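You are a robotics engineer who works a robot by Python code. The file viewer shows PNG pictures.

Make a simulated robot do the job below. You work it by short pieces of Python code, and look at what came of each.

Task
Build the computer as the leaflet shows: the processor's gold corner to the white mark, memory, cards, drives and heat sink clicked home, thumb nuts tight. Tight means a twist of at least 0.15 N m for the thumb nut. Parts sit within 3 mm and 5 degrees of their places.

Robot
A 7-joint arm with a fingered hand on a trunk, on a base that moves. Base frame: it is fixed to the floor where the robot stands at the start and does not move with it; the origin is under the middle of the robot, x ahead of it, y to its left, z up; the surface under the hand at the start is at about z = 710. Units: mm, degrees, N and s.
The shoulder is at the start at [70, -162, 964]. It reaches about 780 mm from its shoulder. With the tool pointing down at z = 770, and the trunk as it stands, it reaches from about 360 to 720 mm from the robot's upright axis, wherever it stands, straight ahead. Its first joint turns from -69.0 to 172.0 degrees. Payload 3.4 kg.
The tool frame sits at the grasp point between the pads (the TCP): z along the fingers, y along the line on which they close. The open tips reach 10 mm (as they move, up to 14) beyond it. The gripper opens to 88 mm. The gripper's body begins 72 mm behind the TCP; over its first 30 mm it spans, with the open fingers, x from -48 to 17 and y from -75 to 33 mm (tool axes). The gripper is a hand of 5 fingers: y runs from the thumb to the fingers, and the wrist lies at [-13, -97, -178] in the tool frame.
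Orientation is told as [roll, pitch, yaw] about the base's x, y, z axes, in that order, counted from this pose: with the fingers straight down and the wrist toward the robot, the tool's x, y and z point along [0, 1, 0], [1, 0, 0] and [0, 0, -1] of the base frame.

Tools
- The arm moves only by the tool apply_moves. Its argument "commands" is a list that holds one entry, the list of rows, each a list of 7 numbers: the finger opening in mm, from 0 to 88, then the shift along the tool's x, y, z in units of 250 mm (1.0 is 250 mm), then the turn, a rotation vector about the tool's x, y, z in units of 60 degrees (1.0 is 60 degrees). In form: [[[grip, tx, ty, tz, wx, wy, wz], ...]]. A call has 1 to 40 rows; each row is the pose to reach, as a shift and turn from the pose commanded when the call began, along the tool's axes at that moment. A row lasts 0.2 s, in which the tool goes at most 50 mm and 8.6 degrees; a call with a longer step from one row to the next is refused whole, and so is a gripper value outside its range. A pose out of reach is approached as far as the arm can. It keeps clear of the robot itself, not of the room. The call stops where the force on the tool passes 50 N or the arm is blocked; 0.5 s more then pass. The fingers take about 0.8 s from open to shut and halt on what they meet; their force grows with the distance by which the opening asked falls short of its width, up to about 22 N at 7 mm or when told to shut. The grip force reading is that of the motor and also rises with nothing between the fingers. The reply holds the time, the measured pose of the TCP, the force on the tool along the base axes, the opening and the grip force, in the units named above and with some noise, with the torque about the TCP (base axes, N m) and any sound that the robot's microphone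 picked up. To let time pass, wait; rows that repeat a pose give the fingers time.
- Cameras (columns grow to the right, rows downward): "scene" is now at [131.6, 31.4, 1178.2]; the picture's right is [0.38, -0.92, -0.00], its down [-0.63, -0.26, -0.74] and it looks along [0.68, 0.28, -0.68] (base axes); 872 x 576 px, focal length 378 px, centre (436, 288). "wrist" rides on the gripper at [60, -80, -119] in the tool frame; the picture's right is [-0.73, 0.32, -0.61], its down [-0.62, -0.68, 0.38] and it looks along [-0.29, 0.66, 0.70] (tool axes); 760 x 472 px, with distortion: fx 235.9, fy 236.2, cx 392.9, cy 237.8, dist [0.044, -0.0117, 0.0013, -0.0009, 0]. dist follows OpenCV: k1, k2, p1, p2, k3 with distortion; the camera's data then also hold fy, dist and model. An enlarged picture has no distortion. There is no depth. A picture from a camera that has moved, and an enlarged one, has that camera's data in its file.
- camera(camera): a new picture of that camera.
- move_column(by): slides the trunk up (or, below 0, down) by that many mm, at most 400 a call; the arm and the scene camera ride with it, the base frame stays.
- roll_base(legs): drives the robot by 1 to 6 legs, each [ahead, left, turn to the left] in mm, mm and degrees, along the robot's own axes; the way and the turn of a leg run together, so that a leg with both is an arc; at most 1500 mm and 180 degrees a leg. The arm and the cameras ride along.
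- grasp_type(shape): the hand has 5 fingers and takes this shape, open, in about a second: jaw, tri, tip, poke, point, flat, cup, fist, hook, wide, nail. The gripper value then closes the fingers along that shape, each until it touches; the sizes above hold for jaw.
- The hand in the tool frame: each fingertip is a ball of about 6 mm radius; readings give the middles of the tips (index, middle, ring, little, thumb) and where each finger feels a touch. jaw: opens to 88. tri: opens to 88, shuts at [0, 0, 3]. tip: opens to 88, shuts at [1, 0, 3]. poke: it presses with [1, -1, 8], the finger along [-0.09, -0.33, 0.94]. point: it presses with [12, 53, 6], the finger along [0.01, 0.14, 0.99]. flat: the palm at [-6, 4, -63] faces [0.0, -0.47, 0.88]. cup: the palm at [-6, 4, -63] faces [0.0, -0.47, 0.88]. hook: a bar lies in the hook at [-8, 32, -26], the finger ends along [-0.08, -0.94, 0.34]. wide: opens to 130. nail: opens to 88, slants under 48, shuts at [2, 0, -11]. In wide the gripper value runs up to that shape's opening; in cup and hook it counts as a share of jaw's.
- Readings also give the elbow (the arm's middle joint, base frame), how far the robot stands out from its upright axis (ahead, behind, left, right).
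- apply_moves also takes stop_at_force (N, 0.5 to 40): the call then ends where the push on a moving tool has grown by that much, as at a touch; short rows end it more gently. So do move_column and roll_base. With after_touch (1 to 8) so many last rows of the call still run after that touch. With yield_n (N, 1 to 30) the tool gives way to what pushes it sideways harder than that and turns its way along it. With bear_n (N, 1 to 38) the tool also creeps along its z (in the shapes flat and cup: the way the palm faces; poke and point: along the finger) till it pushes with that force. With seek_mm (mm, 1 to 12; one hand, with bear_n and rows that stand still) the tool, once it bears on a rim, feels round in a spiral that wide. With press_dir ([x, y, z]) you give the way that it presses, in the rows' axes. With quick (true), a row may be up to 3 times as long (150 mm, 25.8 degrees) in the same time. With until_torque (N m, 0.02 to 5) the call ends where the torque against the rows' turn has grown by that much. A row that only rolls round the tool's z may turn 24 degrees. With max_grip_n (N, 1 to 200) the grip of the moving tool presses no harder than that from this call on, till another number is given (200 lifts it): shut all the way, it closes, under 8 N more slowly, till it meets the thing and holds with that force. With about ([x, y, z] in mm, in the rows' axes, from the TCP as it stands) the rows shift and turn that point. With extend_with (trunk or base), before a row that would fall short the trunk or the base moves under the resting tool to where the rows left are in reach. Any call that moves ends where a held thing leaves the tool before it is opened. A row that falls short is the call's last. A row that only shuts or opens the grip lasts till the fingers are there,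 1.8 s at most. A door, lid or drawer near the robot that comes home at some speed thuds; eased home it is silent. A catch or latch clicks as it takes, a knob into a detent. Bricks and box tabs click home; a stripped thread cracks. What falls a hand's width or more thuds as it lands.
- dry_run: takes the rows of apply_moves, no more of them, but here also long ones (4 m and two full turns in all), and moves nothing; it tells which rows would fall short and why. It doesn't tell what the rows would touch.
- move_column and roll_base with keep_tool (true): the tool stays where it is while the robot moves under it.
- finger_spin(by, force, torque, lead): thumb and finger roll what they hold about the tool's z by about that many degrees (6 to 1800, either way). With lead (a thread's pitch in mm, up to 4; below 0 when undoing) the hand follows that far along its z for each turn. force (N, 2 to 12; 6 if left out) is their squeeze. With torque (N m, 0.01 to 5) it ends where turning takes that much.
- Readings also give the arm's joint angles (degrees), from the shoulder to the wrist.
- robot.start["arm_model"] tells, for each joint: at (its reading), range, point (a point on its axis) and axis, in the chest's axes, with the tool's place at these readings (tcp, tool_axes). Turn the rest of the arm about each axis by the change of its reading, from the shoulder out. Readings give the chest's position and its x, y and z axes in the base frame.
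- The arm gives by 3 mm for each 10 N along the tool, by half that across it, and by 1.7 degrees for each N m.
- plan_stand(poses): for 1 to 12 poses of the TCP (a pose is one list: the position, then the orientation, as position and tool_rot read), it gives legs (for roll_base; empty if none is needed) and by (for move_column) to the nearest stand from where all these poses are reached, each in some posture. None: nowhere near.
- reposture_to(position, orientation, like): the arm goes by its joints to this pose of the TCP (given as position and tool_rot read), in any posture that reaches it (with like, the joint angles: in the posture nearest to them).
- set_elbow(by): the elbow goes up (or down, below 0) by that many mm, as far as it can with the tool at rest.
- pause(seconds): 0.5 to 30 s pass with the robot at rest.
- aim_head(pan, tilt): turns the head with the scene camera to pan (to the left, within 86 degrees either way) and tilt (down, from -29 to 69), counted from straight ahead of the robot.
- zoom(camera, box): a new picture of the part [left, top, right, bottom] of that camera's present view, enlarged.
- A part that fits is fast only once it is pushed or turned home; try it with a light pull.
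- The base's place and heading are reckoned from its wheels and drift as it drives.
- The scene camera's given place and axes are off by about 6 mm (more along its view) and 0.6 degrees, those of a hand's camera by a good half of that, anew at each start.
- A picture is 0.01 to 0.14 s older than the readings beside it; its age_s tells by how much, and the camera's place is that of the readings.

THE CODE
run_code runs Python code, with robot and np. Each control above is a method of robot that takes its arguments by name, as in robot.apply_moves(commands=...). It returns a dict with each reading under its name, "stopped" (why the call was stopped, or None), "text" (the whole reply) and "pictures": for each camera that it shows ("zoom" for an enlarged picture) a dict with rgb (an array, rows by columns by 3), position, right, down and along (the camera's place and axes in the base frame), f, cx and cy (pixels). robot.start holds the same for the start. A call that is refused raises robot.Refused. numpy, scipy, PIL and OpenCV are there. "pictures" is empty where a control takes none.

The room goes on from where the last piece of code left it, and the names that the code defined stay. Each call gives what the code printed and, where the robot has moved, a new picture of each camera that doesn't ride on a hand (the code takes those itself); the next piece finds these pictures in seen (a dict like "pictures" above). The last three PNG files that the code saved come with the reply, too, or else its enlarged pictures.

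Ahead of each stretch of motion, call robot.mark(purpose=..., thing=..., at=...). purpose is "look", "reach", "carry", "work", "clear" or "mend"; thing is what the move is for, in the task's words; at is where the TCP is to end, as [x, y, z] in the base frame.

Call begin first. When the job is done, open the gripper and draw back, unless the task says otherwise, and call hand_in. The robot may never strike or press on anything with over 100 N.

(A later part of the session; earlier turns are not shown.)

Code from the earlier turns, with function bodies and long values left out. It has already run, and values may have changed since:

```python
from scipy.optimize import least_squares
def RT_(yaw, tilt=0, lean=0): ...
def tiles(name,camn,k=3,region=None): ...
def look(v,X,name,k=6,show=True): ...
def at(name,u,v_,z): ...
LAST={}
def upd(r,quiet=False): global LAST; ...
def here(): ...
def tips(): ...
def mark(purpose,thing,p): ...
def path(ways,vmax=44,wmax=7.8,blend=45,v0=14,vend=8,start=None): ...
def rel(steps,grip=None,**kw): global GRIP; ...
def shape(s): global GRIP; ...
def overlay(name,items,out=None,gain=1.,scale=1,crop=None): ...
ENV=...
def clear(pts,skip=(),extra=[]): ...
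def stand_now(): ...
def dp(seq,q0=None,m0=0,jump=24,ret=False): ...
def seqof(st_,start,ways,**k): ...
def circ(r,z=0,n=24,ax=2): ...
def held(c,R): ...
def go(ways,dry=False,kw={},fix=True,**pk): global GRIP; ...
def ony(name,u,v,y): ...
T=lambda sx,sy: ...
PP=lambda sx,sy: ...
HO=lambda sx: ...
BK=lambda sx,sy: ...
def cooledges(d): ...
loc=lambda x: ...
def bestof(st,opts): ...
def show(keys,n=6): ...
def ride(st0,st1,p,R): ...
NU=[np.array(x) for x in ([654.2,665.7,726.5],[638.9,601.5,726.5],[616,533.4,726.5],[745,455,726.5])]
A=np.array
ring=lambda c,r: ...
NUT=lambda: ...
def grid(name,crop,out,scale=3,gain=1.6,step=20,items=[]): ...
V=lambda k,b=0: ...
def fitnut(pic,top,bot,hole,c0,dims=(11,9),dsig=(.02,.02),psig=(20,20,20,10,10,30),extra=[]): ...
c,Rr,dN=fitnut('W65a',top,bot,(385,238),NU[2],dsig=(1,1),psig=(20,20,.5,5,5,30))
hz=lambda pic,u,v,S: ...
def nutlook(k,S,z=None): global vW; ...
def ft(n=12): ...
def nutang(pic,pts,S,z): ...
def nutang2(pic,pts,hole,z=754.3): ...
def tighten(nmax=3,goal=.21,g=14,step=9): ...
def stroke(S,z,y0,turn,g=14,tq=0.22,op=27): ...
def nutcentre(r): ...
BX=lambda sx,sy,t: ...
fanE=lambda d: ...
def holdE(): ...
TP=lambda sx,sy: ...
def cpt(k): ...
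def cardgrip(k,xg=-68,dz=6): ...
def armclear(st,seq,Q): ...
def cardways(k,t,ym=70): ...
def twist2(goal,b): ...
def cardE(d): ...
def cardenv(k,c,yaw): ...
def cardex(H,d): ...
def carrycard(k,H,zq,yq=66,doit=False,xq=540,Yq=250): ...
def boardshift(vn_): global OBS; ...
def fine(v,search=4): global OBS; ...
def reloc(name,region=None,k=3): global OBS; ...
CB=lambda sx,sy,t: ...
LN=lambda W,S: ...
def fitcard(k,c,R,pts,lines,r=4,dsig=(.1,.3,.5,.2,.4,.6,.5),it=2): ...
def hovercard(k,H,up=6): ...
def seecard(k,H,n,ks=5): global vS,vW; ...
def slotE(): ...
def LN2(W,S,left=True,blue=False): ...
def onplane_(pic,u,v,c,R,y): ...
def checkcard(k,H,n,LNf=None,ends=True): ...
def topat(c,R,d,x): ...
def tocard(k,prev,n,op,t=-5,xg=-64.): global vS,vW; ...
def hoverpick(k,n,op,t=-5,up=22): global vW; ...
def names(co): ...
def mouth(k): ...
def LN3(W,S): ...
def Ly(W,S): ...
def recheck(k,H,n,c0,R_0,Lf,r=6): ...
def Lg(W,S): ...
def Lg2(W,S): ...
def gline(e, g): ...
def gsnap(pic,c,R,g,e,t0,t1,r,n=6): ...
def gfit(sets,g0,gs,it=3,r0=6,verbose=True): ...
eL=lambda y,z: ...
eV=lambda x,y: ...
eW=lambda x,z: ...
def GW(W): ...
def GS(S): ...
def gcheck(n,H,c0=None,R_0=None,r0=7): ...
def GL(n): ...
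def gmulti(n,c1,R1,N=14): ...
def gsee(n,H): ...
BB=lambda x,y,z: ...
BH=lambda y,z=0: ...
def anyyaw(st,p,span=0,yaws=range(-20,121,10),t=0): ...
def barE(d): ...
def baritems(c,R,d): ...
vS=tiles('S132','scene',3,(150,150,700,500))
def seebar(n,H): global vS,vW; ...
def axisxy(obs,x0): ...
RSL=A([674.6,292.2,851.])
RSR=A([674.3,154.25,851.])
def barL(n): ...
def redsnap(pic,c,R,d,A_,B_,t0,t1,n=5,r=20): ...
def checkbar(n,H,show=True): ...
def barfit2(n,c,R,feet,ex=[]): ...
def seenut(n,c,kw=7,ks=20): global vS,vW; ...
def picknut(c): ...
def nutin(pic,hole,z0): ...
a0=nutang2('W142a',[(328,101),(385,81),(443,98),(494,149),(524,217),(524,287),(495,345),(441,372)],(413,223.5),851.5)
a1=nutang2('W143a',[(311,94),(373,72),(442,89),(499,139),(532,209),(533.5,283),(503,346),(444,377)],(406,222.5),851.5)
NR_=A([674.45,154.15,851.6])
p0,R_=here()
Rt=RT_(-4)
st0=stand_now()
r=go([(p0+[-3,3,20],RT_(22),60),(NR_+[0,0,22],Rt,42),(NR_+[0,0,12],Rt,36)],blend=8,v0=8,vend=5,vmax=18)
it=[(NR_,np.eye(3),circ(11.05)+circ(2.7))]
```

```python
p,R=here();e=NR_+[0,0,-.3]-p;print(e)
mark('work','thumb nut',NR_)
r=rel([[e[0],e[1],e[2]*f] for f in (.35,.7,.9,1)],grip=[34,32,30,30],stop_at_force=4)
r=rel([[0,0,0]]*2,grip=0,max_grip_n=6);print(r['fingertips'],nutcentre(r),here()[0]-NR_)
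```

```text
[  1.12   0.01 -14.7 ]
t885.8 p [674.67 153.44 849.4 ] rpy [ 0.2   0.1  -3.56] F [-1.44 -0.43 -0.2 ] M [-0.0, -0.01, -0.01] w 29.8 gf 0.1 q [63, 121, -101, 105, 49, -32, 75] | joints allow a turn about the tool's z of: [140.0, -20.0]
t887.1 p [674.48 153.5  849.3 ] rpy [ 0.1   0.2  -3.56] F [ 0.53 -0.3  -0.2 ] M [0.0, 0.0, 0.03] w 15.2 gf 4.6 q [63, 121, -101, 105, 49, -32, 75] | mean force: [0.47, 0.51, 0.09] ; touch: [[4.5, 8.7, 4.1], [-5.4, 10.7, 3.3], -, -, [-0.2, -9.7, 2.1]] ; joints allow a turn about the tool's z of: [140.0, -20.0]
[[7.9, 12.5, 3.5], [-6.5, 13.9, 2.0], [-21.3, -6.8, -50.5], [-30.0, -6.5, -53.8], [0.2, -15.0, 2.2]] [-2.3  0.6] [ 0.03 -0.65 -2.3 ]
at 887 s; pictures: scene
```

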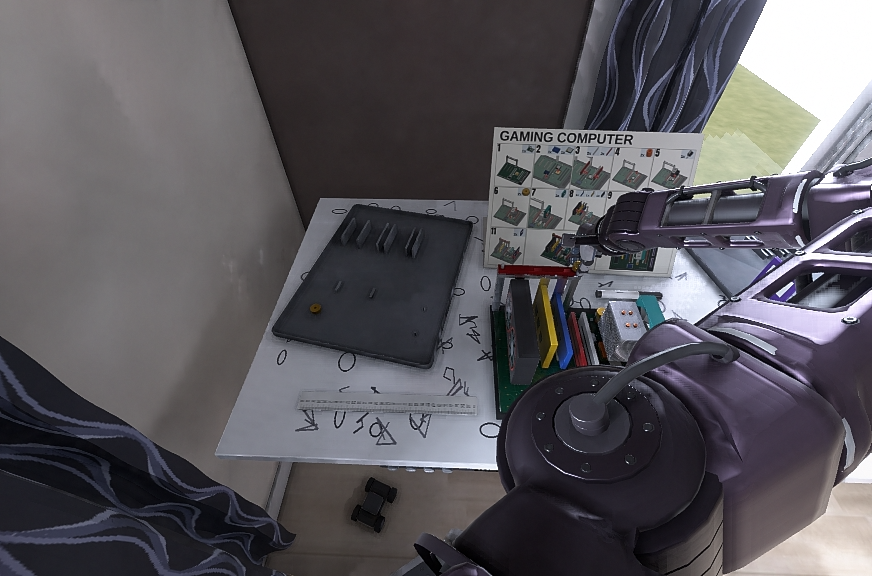

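```python
r=rel([[0,0,0],[0,0,1.8],[0,0,1.8]],grip=[22,22,22])
r=rel([[0,0,0]]*2,grip=0,max_grip_n=6.5);print(r['fingertips'],nutcentre(r),here()[0]-NR_)
def tipc(r):
    t=A(r['fingertips'])[[0,1,4],:2];s=least_squares(lambda c:np.linalg.norm(t-c[:2],axis=1)-c[2],[0,0,15]);return np.round(s.x,1)
print(tipc(r))
```

```text
t888.5 p [675.8  154.19 851.3 ] rpy [ 0.1   0.2  -3.56] F [ 0.3  -0.64 -0.4 ] M [-0.02, -0.02, -0.02] w 22.0 gf 0.0 q [63, 121, -101, 105, 50, -32, 75] | joints allow a turn about the tool's z of: [140.0, -20.0]
t889.8 p [675.78 154.42 851.1 ] rpy [ 0.1   0.2  -3.56] F [ 0.34  0.62 -0.4 ] M [-0.01, -0.01, 0.02] w 14.2 gf 6.5 q [63, 121, -101, 105, 50, -32, 75] | mean force: [0.34, 0.25, 0.27] ; touch: [[5.1, 8.9, 2.6], [-4.7, 9.6, 3.3], -, -, [0.0, -10.6, 3.5]] ; joints allow a turn about the tool's z of: [140.0, -20.0]
[[7.8, 11.5, 3.3], [-8.0, 12.8, 2.2], [-20.4, -5.6, -51.4], [-29.9, -6.9, -56.3], [0.0, -14.4, 3.2]] [-0.5 -0.1] [ 1.33  0.27 -0.5 ]
[-1.1  0.1 14.5]
at 890 s; pictures: scene
```

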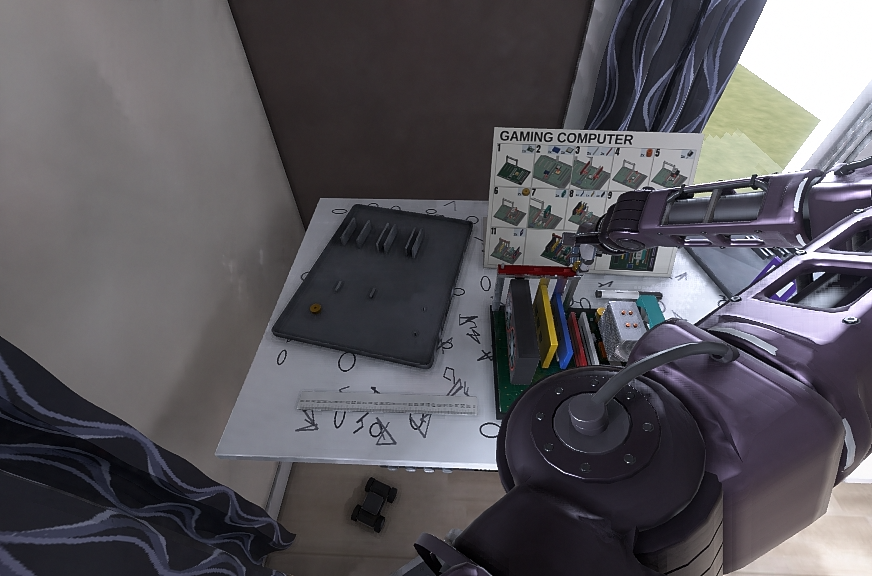

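```python
def meanM(n=8):
    L=[]
    for i in range(n):
        q=robot.camera(camera='wrist')
        if 'wrist_torque' in q: L.append(q['wrist_torque'][2])
    return (round(float(np.mean(L)),3),round(float(np.std(L)),3)) if L else None
print('zero',meanM())
r=tighten(nmax=2,goal=.21,g=15,step=9);print(tipc(r),meanM())
```

```text
zero None
t890.9 p [675.66 154.67 851.2 ] rpy [  0.1    0.2  -12.46] F [ 0.    1.17 -0.5 ] M [-0.0, -0.03, 0.04] w 11.8 gf 15.4 q [65, 120, -101, 107, 47, -41, 84] | touch: [[5.5, 8.4, 3.2], [-3.0, 9.7, 3.0], -, -, [-1.2, -10.5, 2.4]] ; joints allow a turn about the tool's z of: [130.0, -30.0]
[7.4, 10.8, 3.7] [-7.1, 12.6, 3.2] [-2.3, -13.4, 1.7]
t892.5 p [675.4  154.55 850.5 ] rpy [ -0.1   -0.1  -21.56] F [0.24 2.68 0.3 ] M [0.04, -0.04, 0.12] w 12.3 gf 15.2 q [67, 118, -100, 108, 46, -50, 93] | touch: [[5.1, 9.5, 2.9], [-5.0, 8.7, 2.7], -, -, [-0.9, -10.0, 2.0]] ; joints allow a turn about the tool's z of: [120.0, -40.0]
[7.4, 10.8, 3.7] [-7.1, 12.6, 3.2] [-2.3, -13.4, 1.7]
[-1.3  0.2 13.7] None
at 893 s; pictures: scene
```

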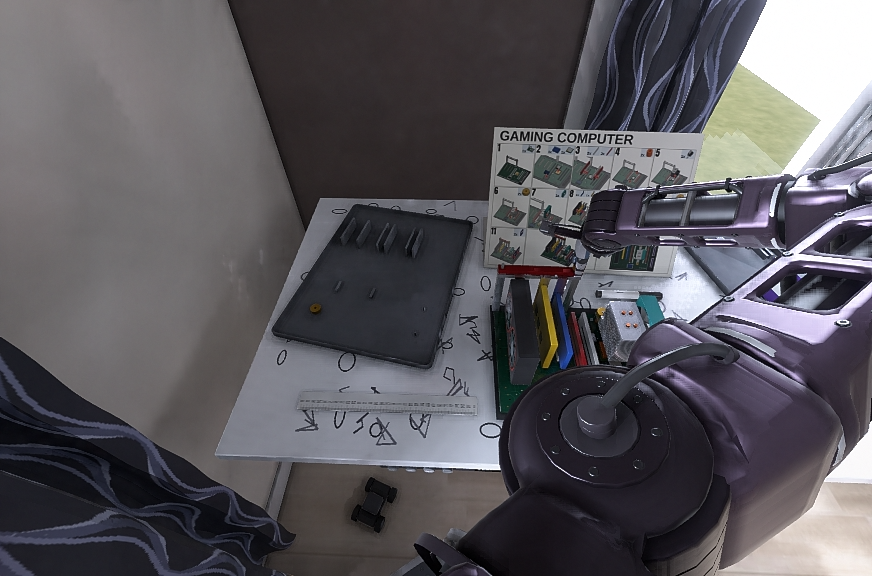

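```python
seenut(145,NR_-[0,0,3],9,14);grid('W145a',(170,50,590,420),'a',2.4,1.9)
r=tighten(nmax=1,goal=.21,g=16.5,step=9);print(tipc(r))
seenut(146,NR_-[0,0,3],9,14);grid('W146a',(170,50,590,420),'b',2.4,1.9)
```

```text
W145 board 3 table 3 med 0.91 d [-0.1, -0.27, 0.11, 0.07, 0.02, 0.08]
S145 board 8 table 16 med 0.36 d [-0.01, 0.05, 0.01, 0.01, -0.0, 0.02]
t893.5 p [673.99 153.81 851.8 ] rpy [  0.2    0.   -30.56] F [-0.27  2.44 -0.4 ] M [0.03, -0.03, 0.2] w 12.1 gf 16.3 q [67, 116, -100, 108, 46, -57, 100] | touch: [[5.7, 9.8, 2.9], [-6.2, 8.6, 3.4], -, -, [-0.5, -10.0, 2.1]] ; joints allow a turn about the tool's z of: [110.0, -40.0]
[7.4, 10.8, 3.7] [-8.1, 12.6, 3.1] [-1.3, -12.7, 2.3]
[-1.6  0.8 13.5]
W146 board 2 table 1 med 0.39 d [-0.14, 0.04, -0.13, -0.03, -0.06, 0.02]
S146 board 8 table 16 med 0.35 d [-0.0, 0.06, 0.0, 0.01, -0.0, 0.02]
at 894 s; pictures: scene, a.png, b.png
```

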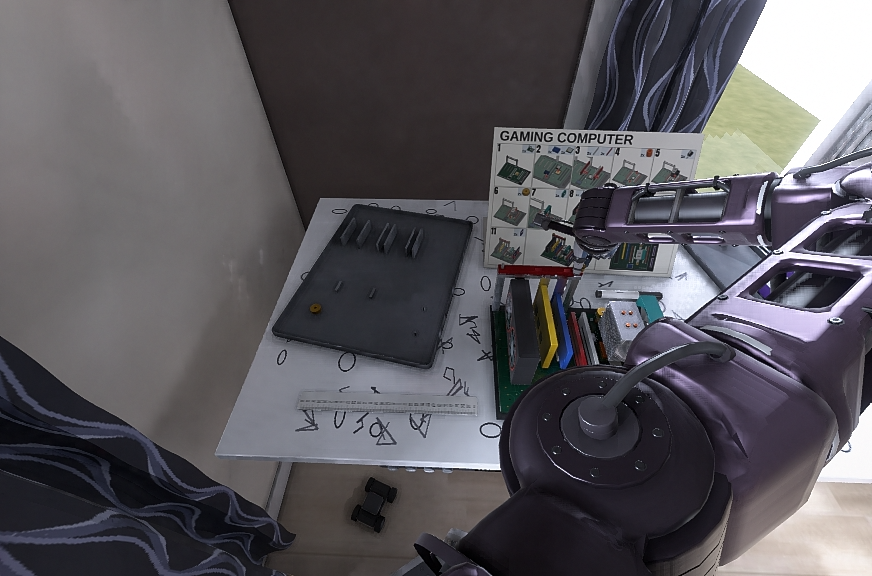

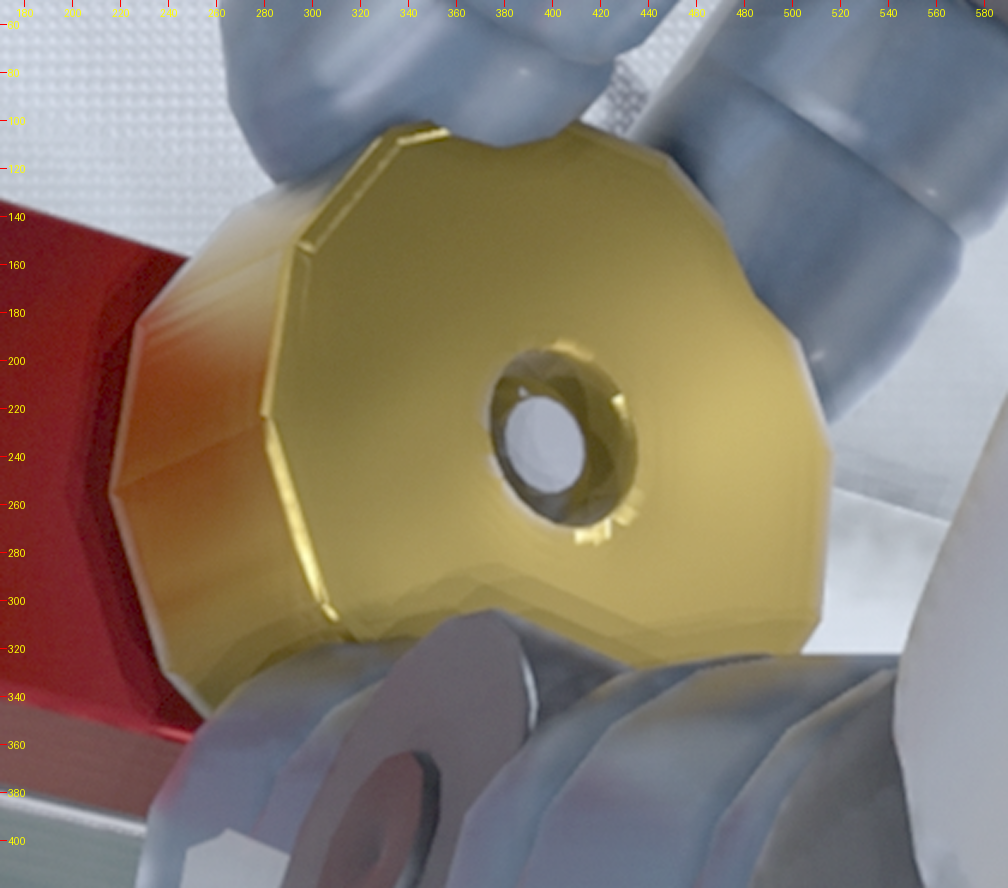

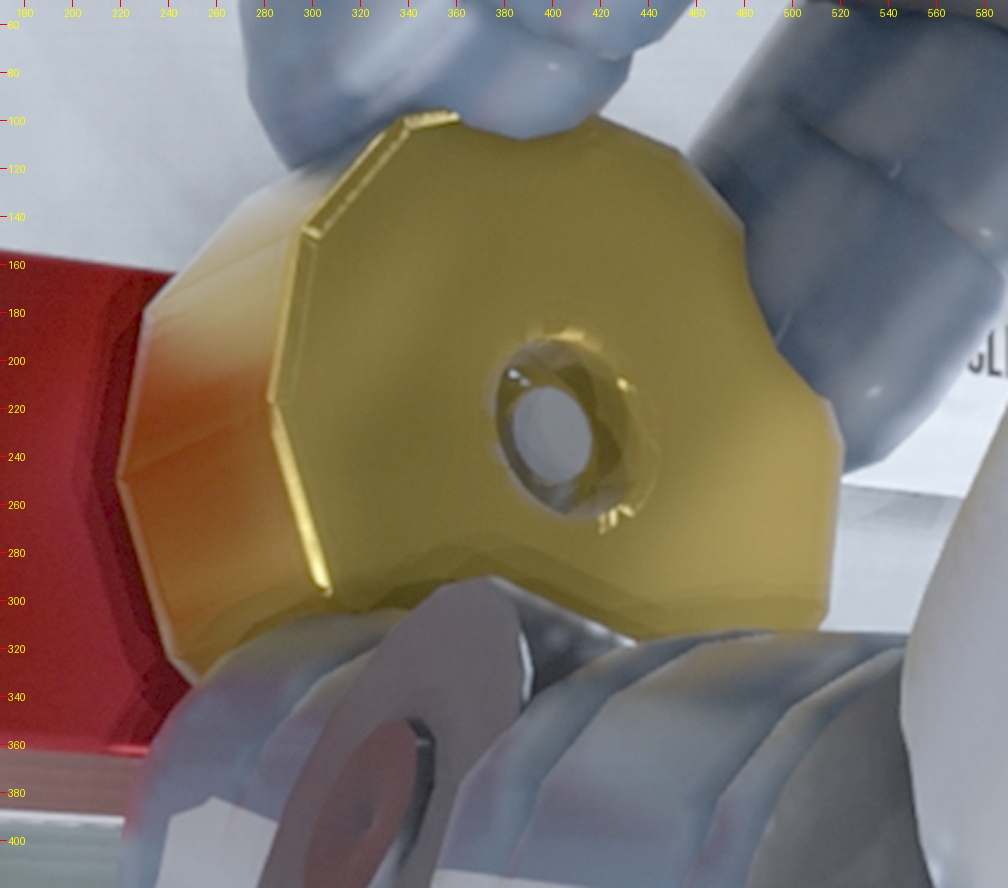

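```python
print('144',nutang2('W144a',[(347,131),(393,136),(433,167),(466,269),(448,315),(409,343)],(378,236.5),851.5))
print('145',nutang2('W145a',[(278,222),(291,150),(330,103),(449,114),(517,240),(512,308)],(404.5,232),851.5))
print('146',nutang2('W146a',[(281,216),(295,144),(336,98),(455,113),(521,236),(515,304)],(407.5,228.5),851.5))
r=rel([[0,0,0,0,0,-a] for a in (2,4,6)],until_torque=0.12);print(tipc(r))
r=upd(robot.pause(seconds=0.5))
seenut(147,NR_-[0,0,3],9,14);grid('W147a',(170,50,590,420),'a',2.4,1.9)
```

```text
144 (np.float64(13.4), array([13.1, 13.5, 13.9, 13.3, 13.9, 12.9]))
145 (np.float64(10.9), array([10.2, 10.8, 11.9, 10.7, 10.6, 11.4]))
146 (np.float64(1.3), array([0.5, 0.6, 1.3, 0.6, 2. , 2.6]))
t894.4 p [674.02 153.93 851.8 ] rpy [  0.3    0.1  -36.16] F [0.24 2.68 0.  ] M [0.02, -0.06, 0.23] w 12.0 gf 16.1 q [68, 115, -99, 108, 48, -62, 105] | touch: [[6.1, 10.0, 3.6], [-6.1, 9.6, 3.0], -, -, [0.3, -10.5, 2.5]] ; joints allow a turn about the tool's z of: [110.0, -50.0]
[-1.6  0.8 13.5]
t894.9 p [674.02 153.93 851.8 ] rpy [  0.2    0.1  -36.26] F [ 1.28  3.79 -0.7 ] M [0.0, 0.0, 0.15] w 12.0 gf 16.2 q [68, 115, -99, 108, 48, -62, 105] | mean force: [-0.11, 3.19, -0.08] ; touch: [[5.5, 10.1, 3.3], [-5.8, 8.3, 3.1], -, -, [-0.1, -9.7, 2.0]]
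W147 board 2 table 1 med 0.29 d [0.05, -0.18, -0.0, 0.05, 0.01, 0.03]
S147 board 9 table 16 med 0.35 d [-0.0, 0.05, 0.01, 0.01, -0.0, 0.02]
at 895 s; pictures: scene, a.png
```

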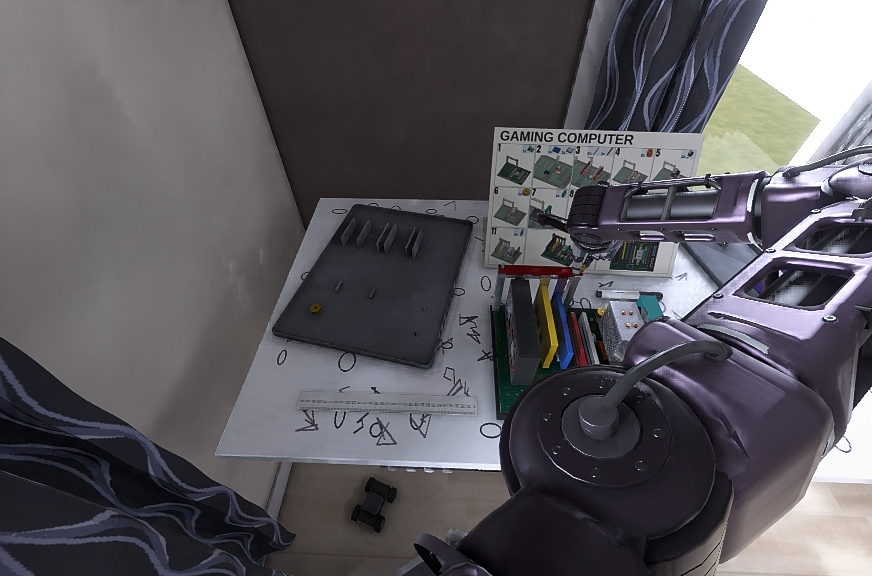

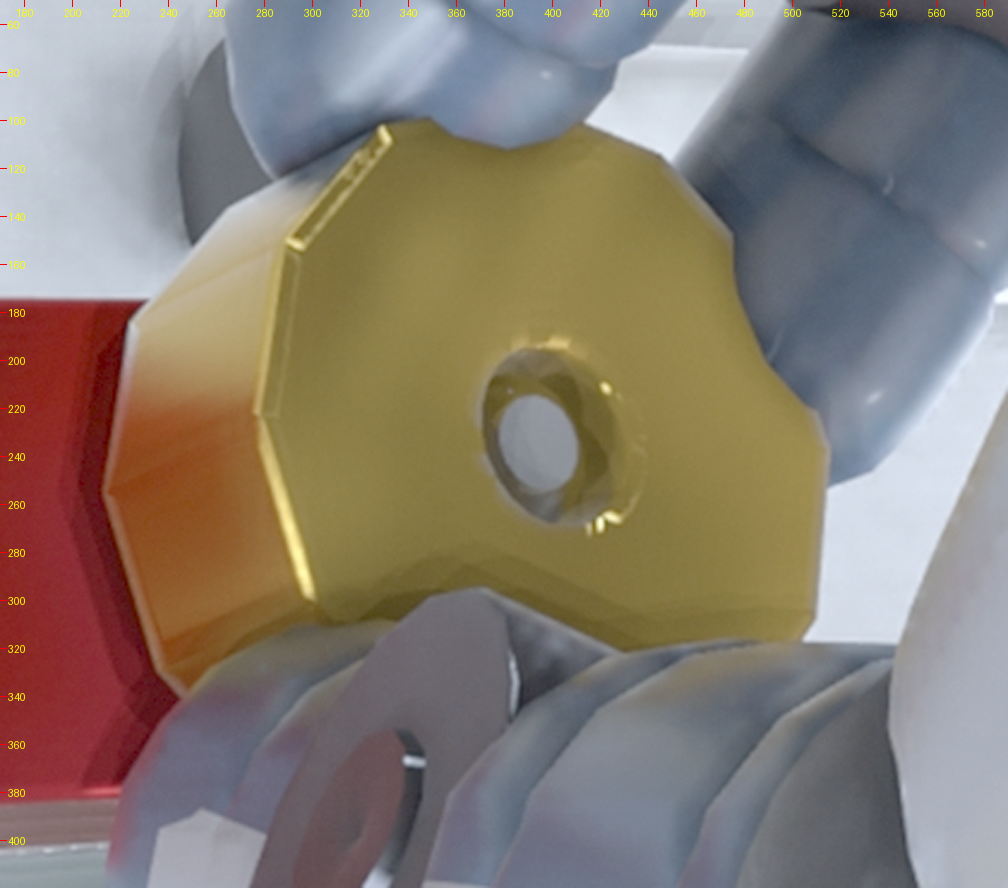

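```python
r=rel([[0,0,0,0,0,-a] for a in (2.5,5,7.5)],until_torque=0.12);print(tipc(r))
q=robot.zoom(camera='wrist',box=[300,200,400,262]);print([k for k in q if k!='pictures'])
seenut(148,NR_-[0,0,3],9,14);grid('W148a',(170,50,590,420),'a',2.4,1.9)
```

```text
t895.7 p [673.6  152.47 851.2 ] rpy [  0.     0.   -43.96] F [-1.88 -1.34  0.  ] M [-0.03, 0.0, 0.14] w 12.5 gf 16.3 q [68, 113, -98, 107, 50, -68, 110] | touch: [[5.2, 9.8, 3.4], [-4.7, 8.7, 3.8], -, -, [0.8, -10.0, 2.0]] ; joints allow a turn about the tool's z of: [100.0, -60.0]
[ 1.  -0.1 13.8]
['stopped', 'text', '7.64 times; it has an f, cx and cy of its own']
W148 board 2 table 1 med 0.2 d [-0.03, 0.07, -0.01, -0.01, -0.01, -0.03]
S148 board 8 table 17 med 0.35 d [-0.0, 0.06, 0.03, 0.01, -0.01, 0.01]
at 896 s; pictures: scene, a.png
```

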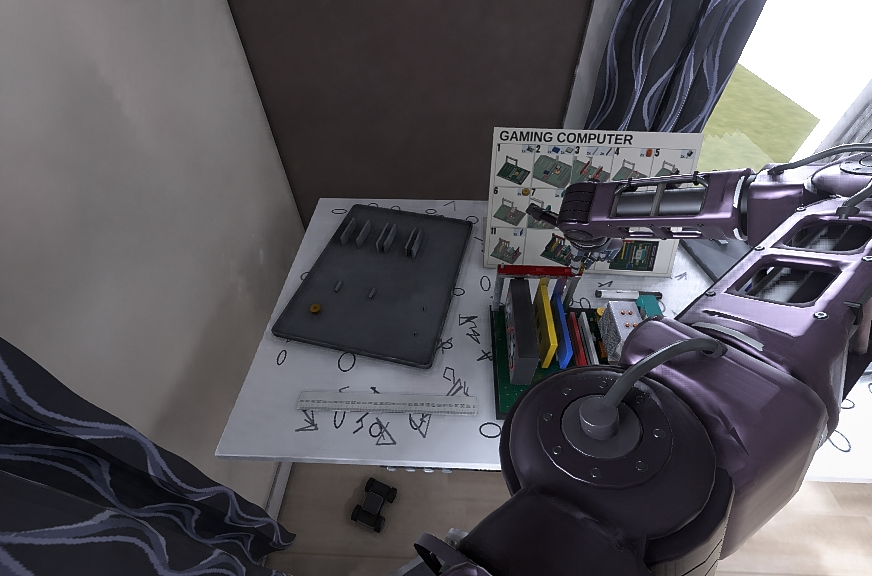

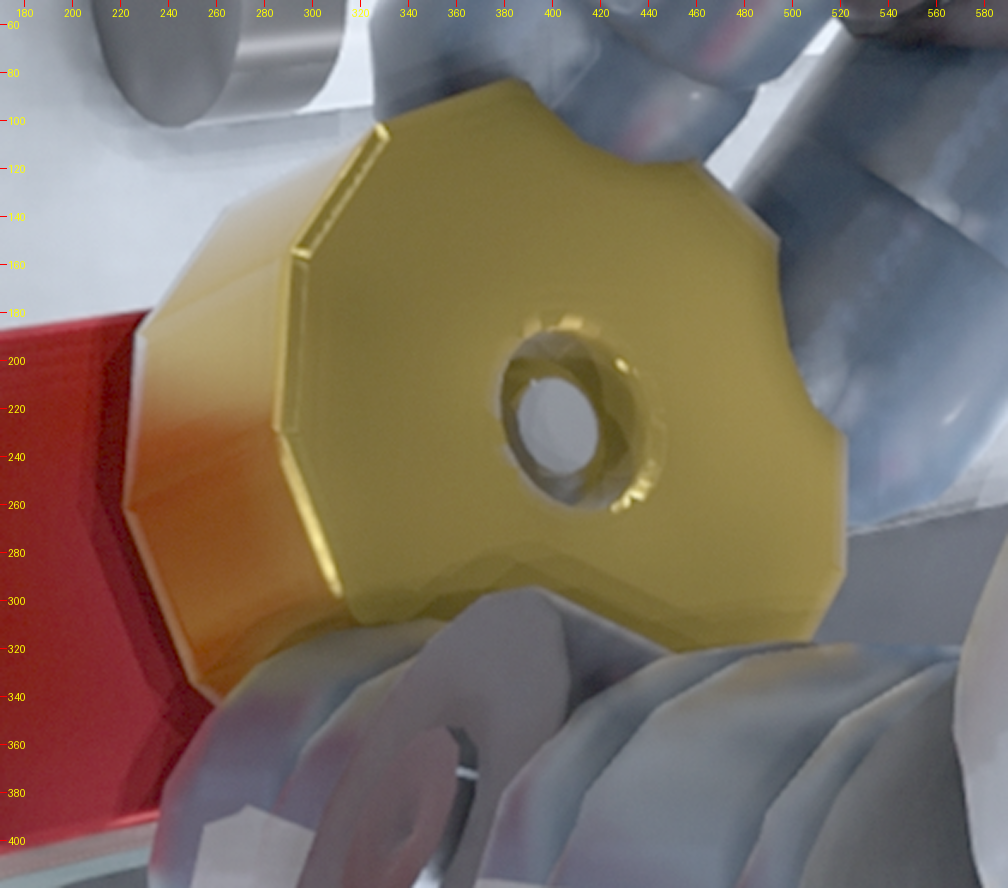

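```python
print('147',nutang2('W147a',[(276,221),(288,149),(328,101),(447,115),(515,238),(509,308)],(401.5,231),851.5))
print('148',nutang2('W148a',[(285,229),(289,154),(327,101),(522,290)],(410,224.5),851.5))
p0,R_=here();mark('clear','thumb nut',p0+[0,0,35])
r=rel([[0,0,0]],grip=36);print(r['fingertips'])
seenut(149,NR_-[0,0,3],9,14);grid('W149a',(170,50,590,420),'a',2.4,1.9)
st0=stand_now();p0,R_=here();q0=A(LAST['joint angles'])
for yp,ys in ((30,0),(20,0),(40,-5),(10,-5),(0,-5)):
  for ym in (-10,10):
    w=[(p0+[0,0,35],R_),(A([680,380,890.]),RT_(ym)),(NU[0]+[0,0,55],RT_(yp)),(NU[0],RT_(yp))];w2=[(NU[0]+[0,0,40],RT_(yp)),(A([690,450,890.]),RT_((yp+ys)/2+10)),(RSL+[0,10,40],RT_(ys)),(RSL+[0,0,2],RT_(ys)),(RSL,RT_(ys-40))]
    print(yp,ys,ym,dp(seqof(st0,(p0,R_),w),q0),dp(seqof(st0,(NU[0],RT_(yp)),w2)))
```

```text
147 (np.float64(-4.0), array([25.5, 25.9, 26.4, 25.6, 26.3, 26.1]))
148 (np.float64(-6.0), array([23.4, 24.1, 24.4, 24. ]))
t897.2 p [676.15 153.35 851.8 ] rpy [  0.    -0.1  -44.16] F [ 0.27 -0.42 -0.3 ] M [-0.02, 0.01, -0.05] w 36.2 gf 0.0 q [68, 113, -98, 107, 50, -68, 110] | mean force: [-0.33, -0.72, -0.42] ; joints allow a turn about the tool's z of: [100.0, -60.0]
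[[6.7, 24.1, 4.6], [-6.8, 23.9, 2.6], [-21.5, -6.0, -48.0], [-29.8, -6.9, -53.0], [-0.6, -24.9, 1.8]]
W149 board 2 table 1 med 0.87 d [0.19, 0.27, -0.22, -0.12, 0.04, -0.02]
S149 board 8 table 17 med 0.36 d [-0.01, 0.05, 0.03, 0.01, -0.01, 0.01]
30 0 -10 -40 18.421080462491425
30 0 10 12.331851939480597 18.421080462491425
20 0 -10 -40 18.51847399080165
20 0 10 8.908364490822217 18.51847399080165
40 -5 -10 0.6288174122145729 19.893656377827064
40 -5 10 14.991831579405195 19.893656377827064
10 -5 -10 -40 7.752073873323049
10 -5 10 16.209733822541562 7.752073873323049
0 -5 -10 -40 7.43854559515603
0 -5 10 14.881633910382591 7.43854559515603
at 897 s; pictures: scene, a.png
```

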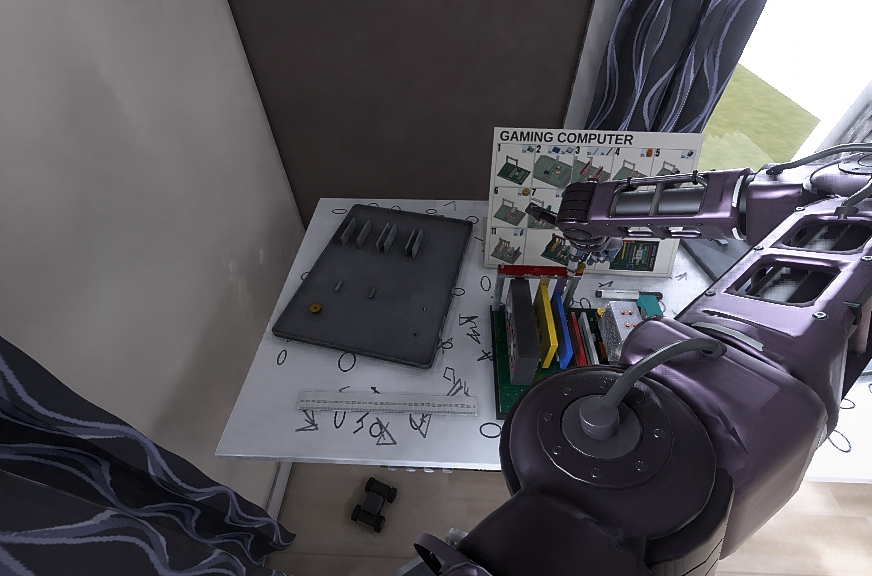

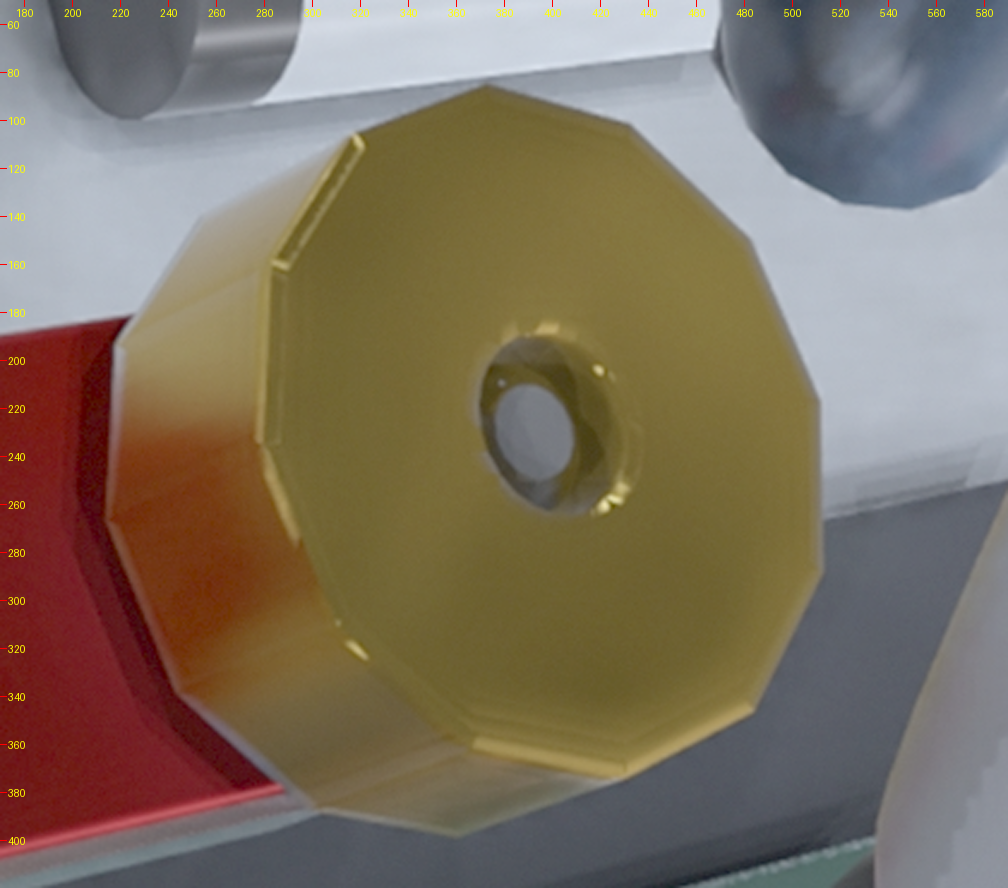

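```python
print('149',nutang2('W149a',[(317,106),(372,85),(432,101),(483,150),(511,217),(512.5,288),(484,347),(430,374)],(400,227),851.5))
ENV['nutR']=([674.5,154.2,839],0,[22,22,13])
Rn=RT_(40)
w=[(p0+[0,0,35],R_,36),(A([680,360,895.]),RT_(20),44),(NU[0]+[0,0,55],Rn,50)];print(dp(seqof(st0,(p0,R_),w),q0),clear(path(w,blend=25),skip=('bar','rail','nutR','postR')))
mark('reach','thumb nut',NU[0]);go(w,blend=25,v0=8);shape('tip')
r=go([(NU[0]-Rn@[0,-.9,0]+[0,0,16],Rn,34)],vend=5,vmax=14);print(r['fingertips'])
seenut(150,NU[0],4,10);it=[(NU[0],np.eye(3),circ(11.05)+circ(2.7))]
overlay('W150a',it,'a',1.6,1.2);overlay('S150a',it,'b',1.6,1.0)
```

```text
149 (np.float64(-4.7), array([25. , 25. , 25.2, 25. , 25.6, 25.8, 25.6, 25.5]))
17.428832674239526 {}
t902.0 p [654.79 665.7  782.4 ] rpy [ 0.1   0.4  40.04] F [ 1.   -0.47  0.9 ] M [0.03, -0.01, 0.02] w 50.0 gf 0.1 q [64, 49, -82, 75, 46, -50, 56] | joints allow a turn about the tool's z of: [80.0, -30.0]
t902.9 p [654.88 665.66 782.4 ] rpy [ 0.1   0.5  40.04] F [ 0.46 -0.49  0.7 ] M [-0.02, 0.02, 0.01] w 82.0 gf 0.0 q [64, 49, -82, 75, 46, -50, 56] | 
[[-0.2, 50.5, 1.8], [-7.5, -3.2, -37.3], [-20.2, -5.9, -47.4], [-30.4, -6.5, -52.9], [-0.4, -49.5, 1.0]]
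t904.2 p [654.53 666.75 741.8 ] rpy [ 0.2  -0.1  40.04] F [-0.47  0.17  0.5 ] M [-0.01, 0.0, -0.04] w 36.0 gf 8.8 q [61, 46, -84, 69, 43, -44, 58] | joints allow a turn about the tool's z of: [80.0, -20.0]
[[-0.9, 23.2, 2.3], [-7.3, -3.8, -40.1], [-20.3, -6.1, -45.7], [-30.4, -6.5, -52.9], [0.1, -24.9, 3.0]]
W150 board 0 table 1 med 0.27 d [0.14, -0.09, 0.16, 0.02, 0.04, 0.01]
S150 board 0 table 25 med 0.19 d [0.08, -0.11, 0.07, 0.02, -0.02, -0.03]
at 904 s; pictures: scene, a.png, b.png
```

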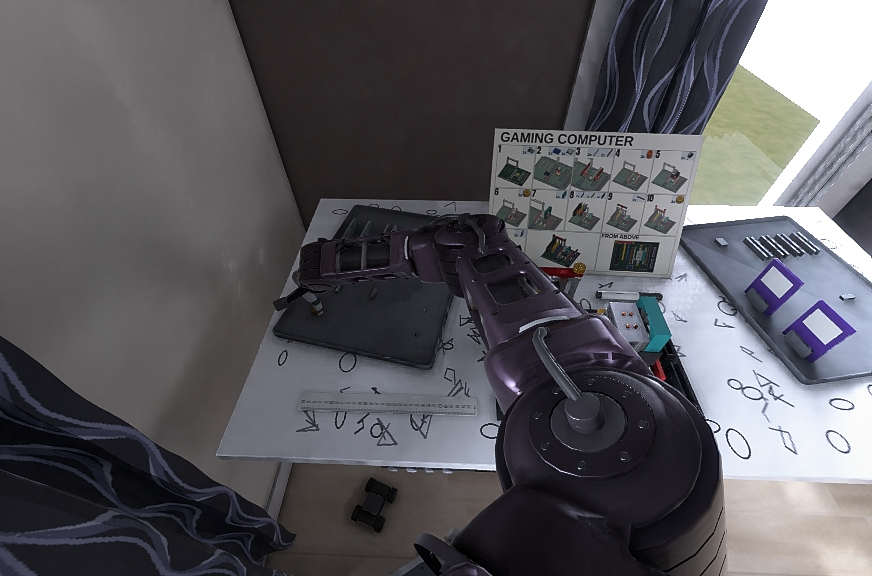

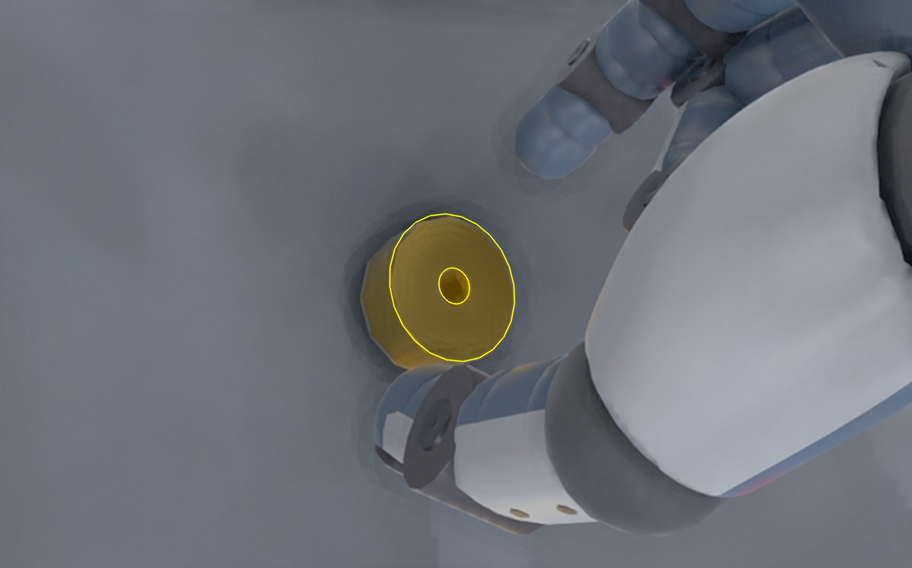

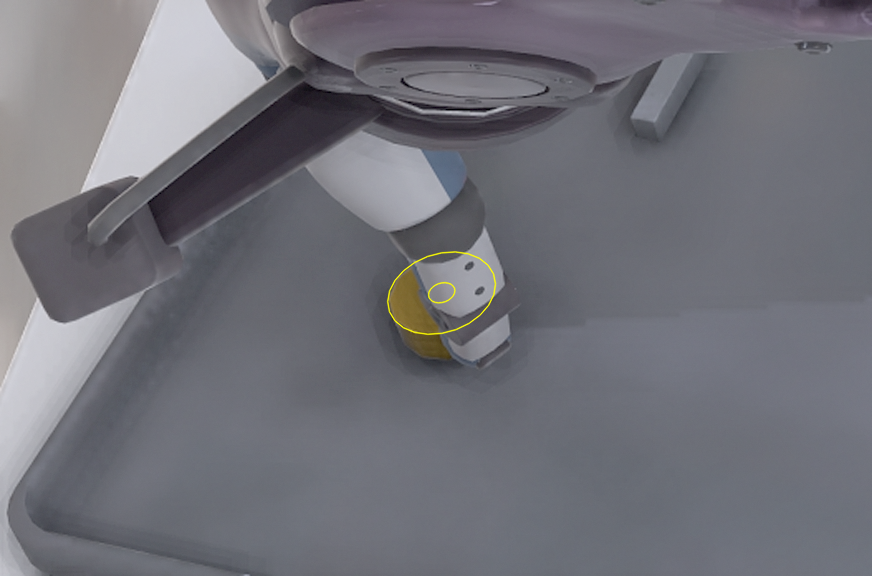

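```python
r=picknut(NU[0]+[0,0,.6])
vW=tiles('W151','wrist',3,(0,0,760,472));fine(vW);look(vW,NU[0],'W151a',7,False);grid('W151a',(200,70,580,370),'a',2.3,1.9,items=it)
```

```text
e [  0.53  -0.27 -15.5 ]
t905.5 p [655.54 665.65 727.5 ] rpy [ 0.2  -0.1  40.04] F [ 0.74 -0.59  0.6 ] M [-0.01, -0.03, -0.01] w 32.0 gf 0.0 q [60, 44, -84, 66, 42, -42, 58] | joints allow a turn about the tool's z of: [70.0, -20.0]
t907.0 p [655.6  665.52 727.4 ] rpy [ 0.2  -0.1  40.04] F [0.1  0.28 0.6 ] M [-0.03, 0.01, 0.0] w 20.3 gf 5.3 q [60, 44, -84, 66, 42, -42, 58] | mean force: [0.07, -0.07, -0.12] ; touch: [[0.4, 10.8, 2.7], -, -, -, [1.3, -10.1, 1.9]] ; joints allow a turn about the tool's z of: [70.0, -20.0]
[[0.2, 13.7, 3.0], [-8.1, -3.7, -43.7], [-21.5, -6.3, -49.9], [-29.7, -7.4, -54.6], [-0.3, -14.8, 2.2]] [ 1.2  -0.38  0.3 ]
W151 board 0 table 1 med 0.37 d [-0.2, 0.14, -0.23, -0.02, -0.06, -0.02]
at 907 s; pictures: scene, a.png
```

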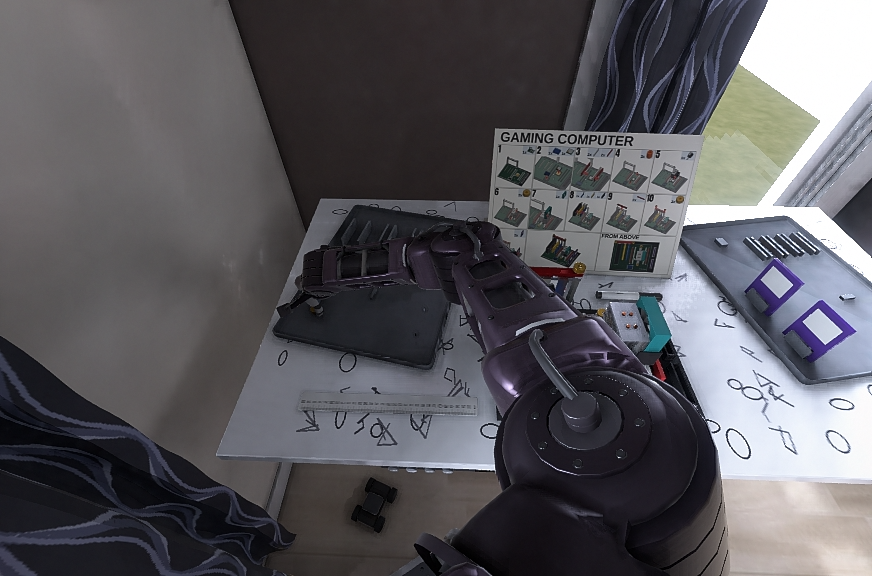

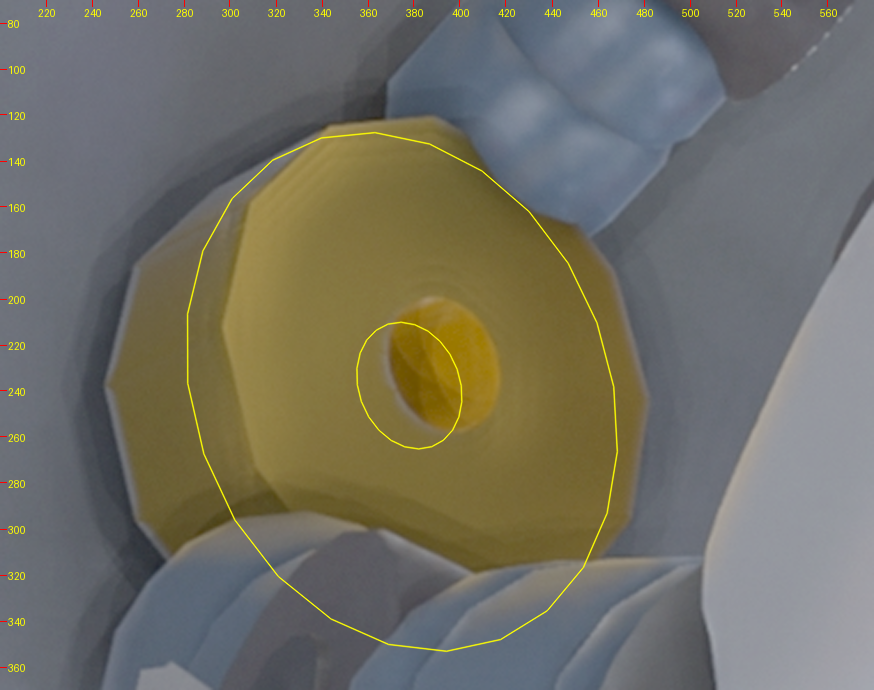

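```python
cn,Rn_,_=fitnut('W151a',{0:(296,212),1:(307,158),2:(342,124),3:(389,120),5:(466,186),6:(482,244),7:(474,297)},{-1:(258,296),0:(245,238),1:(258,185)},(393.5,228),NU[0],dims=dN)
HN=held(cn,Rn_);print(HN[0],HN[1][:,2])
p0,R_=here();Rs=RT_(12);pt=RSL+[0,0,16.5]-Rs@HN[0]
w=[(p0+[0,0,30],R_),(A([680,470,880.]),RT_(28)),(pt+[0,14,20],Rs),(pt,Rs)]
print(clear(path(w,blend=22),extra=[(A([0,0,5.]),13)]),dp(seqof(stand_now(),(p0,R_),w+[(RSL,Rs),(RSL,RT_(37)),(RSL,RT_(-30))]),A(LAST['joint angles'])))
assert np.linalg.norm(HN[0][:2])<3
mark('carry','thumb nut',RSL+[0,0,3]);r=go(w,blend=22,v0=6,vend=4,vmax=42);print(r['fingertips'])
p,R=here();c=p+R@HN[0];seenut(152,c-[0,0,8],8,22)
grid('W152a',(170,50,560,400),'a',2.6,1.9);grid('S152a',(300,120,600,470),'b',3,1.8)
```

```text
c [654.78 666.16 728.57] rot [-0.16, 0.76, 7.38] dims [11.05  8.87] sd [0.6, 0.09, 0.78, 0.85, 0.88, 0.54, 0.02, 0.02] res [0.2 0.6 0.3 0.7 1.3 0.4 0.3 0.3 0.3 0.4 0.5]
[ 1.01 -0.19 -1.17] [-0.    0.01 -1.  ]
{'rail': (17, 16), 'postL': (-3, 16), 'bar': (9, 16), 'cg': (27, 16), 'kg': (24, 16)} 20.382753229384022
t911.1 p [674.88 291.23 865.6 ] rpy [-0.2  -0.2  11.94] F [-0.69  0.15 -0.2 ] M [0.02, 0.02, 0.01] w 20.3 gf 5.4 q [62, 110, -89, 114, 48, -43, 72] | touch: [[-1.2, 10.8, 3.2], -, -, -, [1.0, -10.5, 2.0]] ; joints allow a turn about the tool's z of: [40.0, -20.0]
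[[0.2, 13.7, 3.0], [-7.8, -1.7, -48.6], [-21.3, -3.7, -53.4], [-31.3, -4.8, -58.9], [-0.3, -14.8, 2.2]]
W152 board 3 table 6 med 0.54 d [0.12, 0.45, -0.12, -0.06, -0.02, -0.08]
S152 board 7 table 18 med 0.36 d [-0.0, 0.04, 0.04, 0.01, -0.01, 0.0]
at 911 s; pictures: scene, a.png, b.png
```

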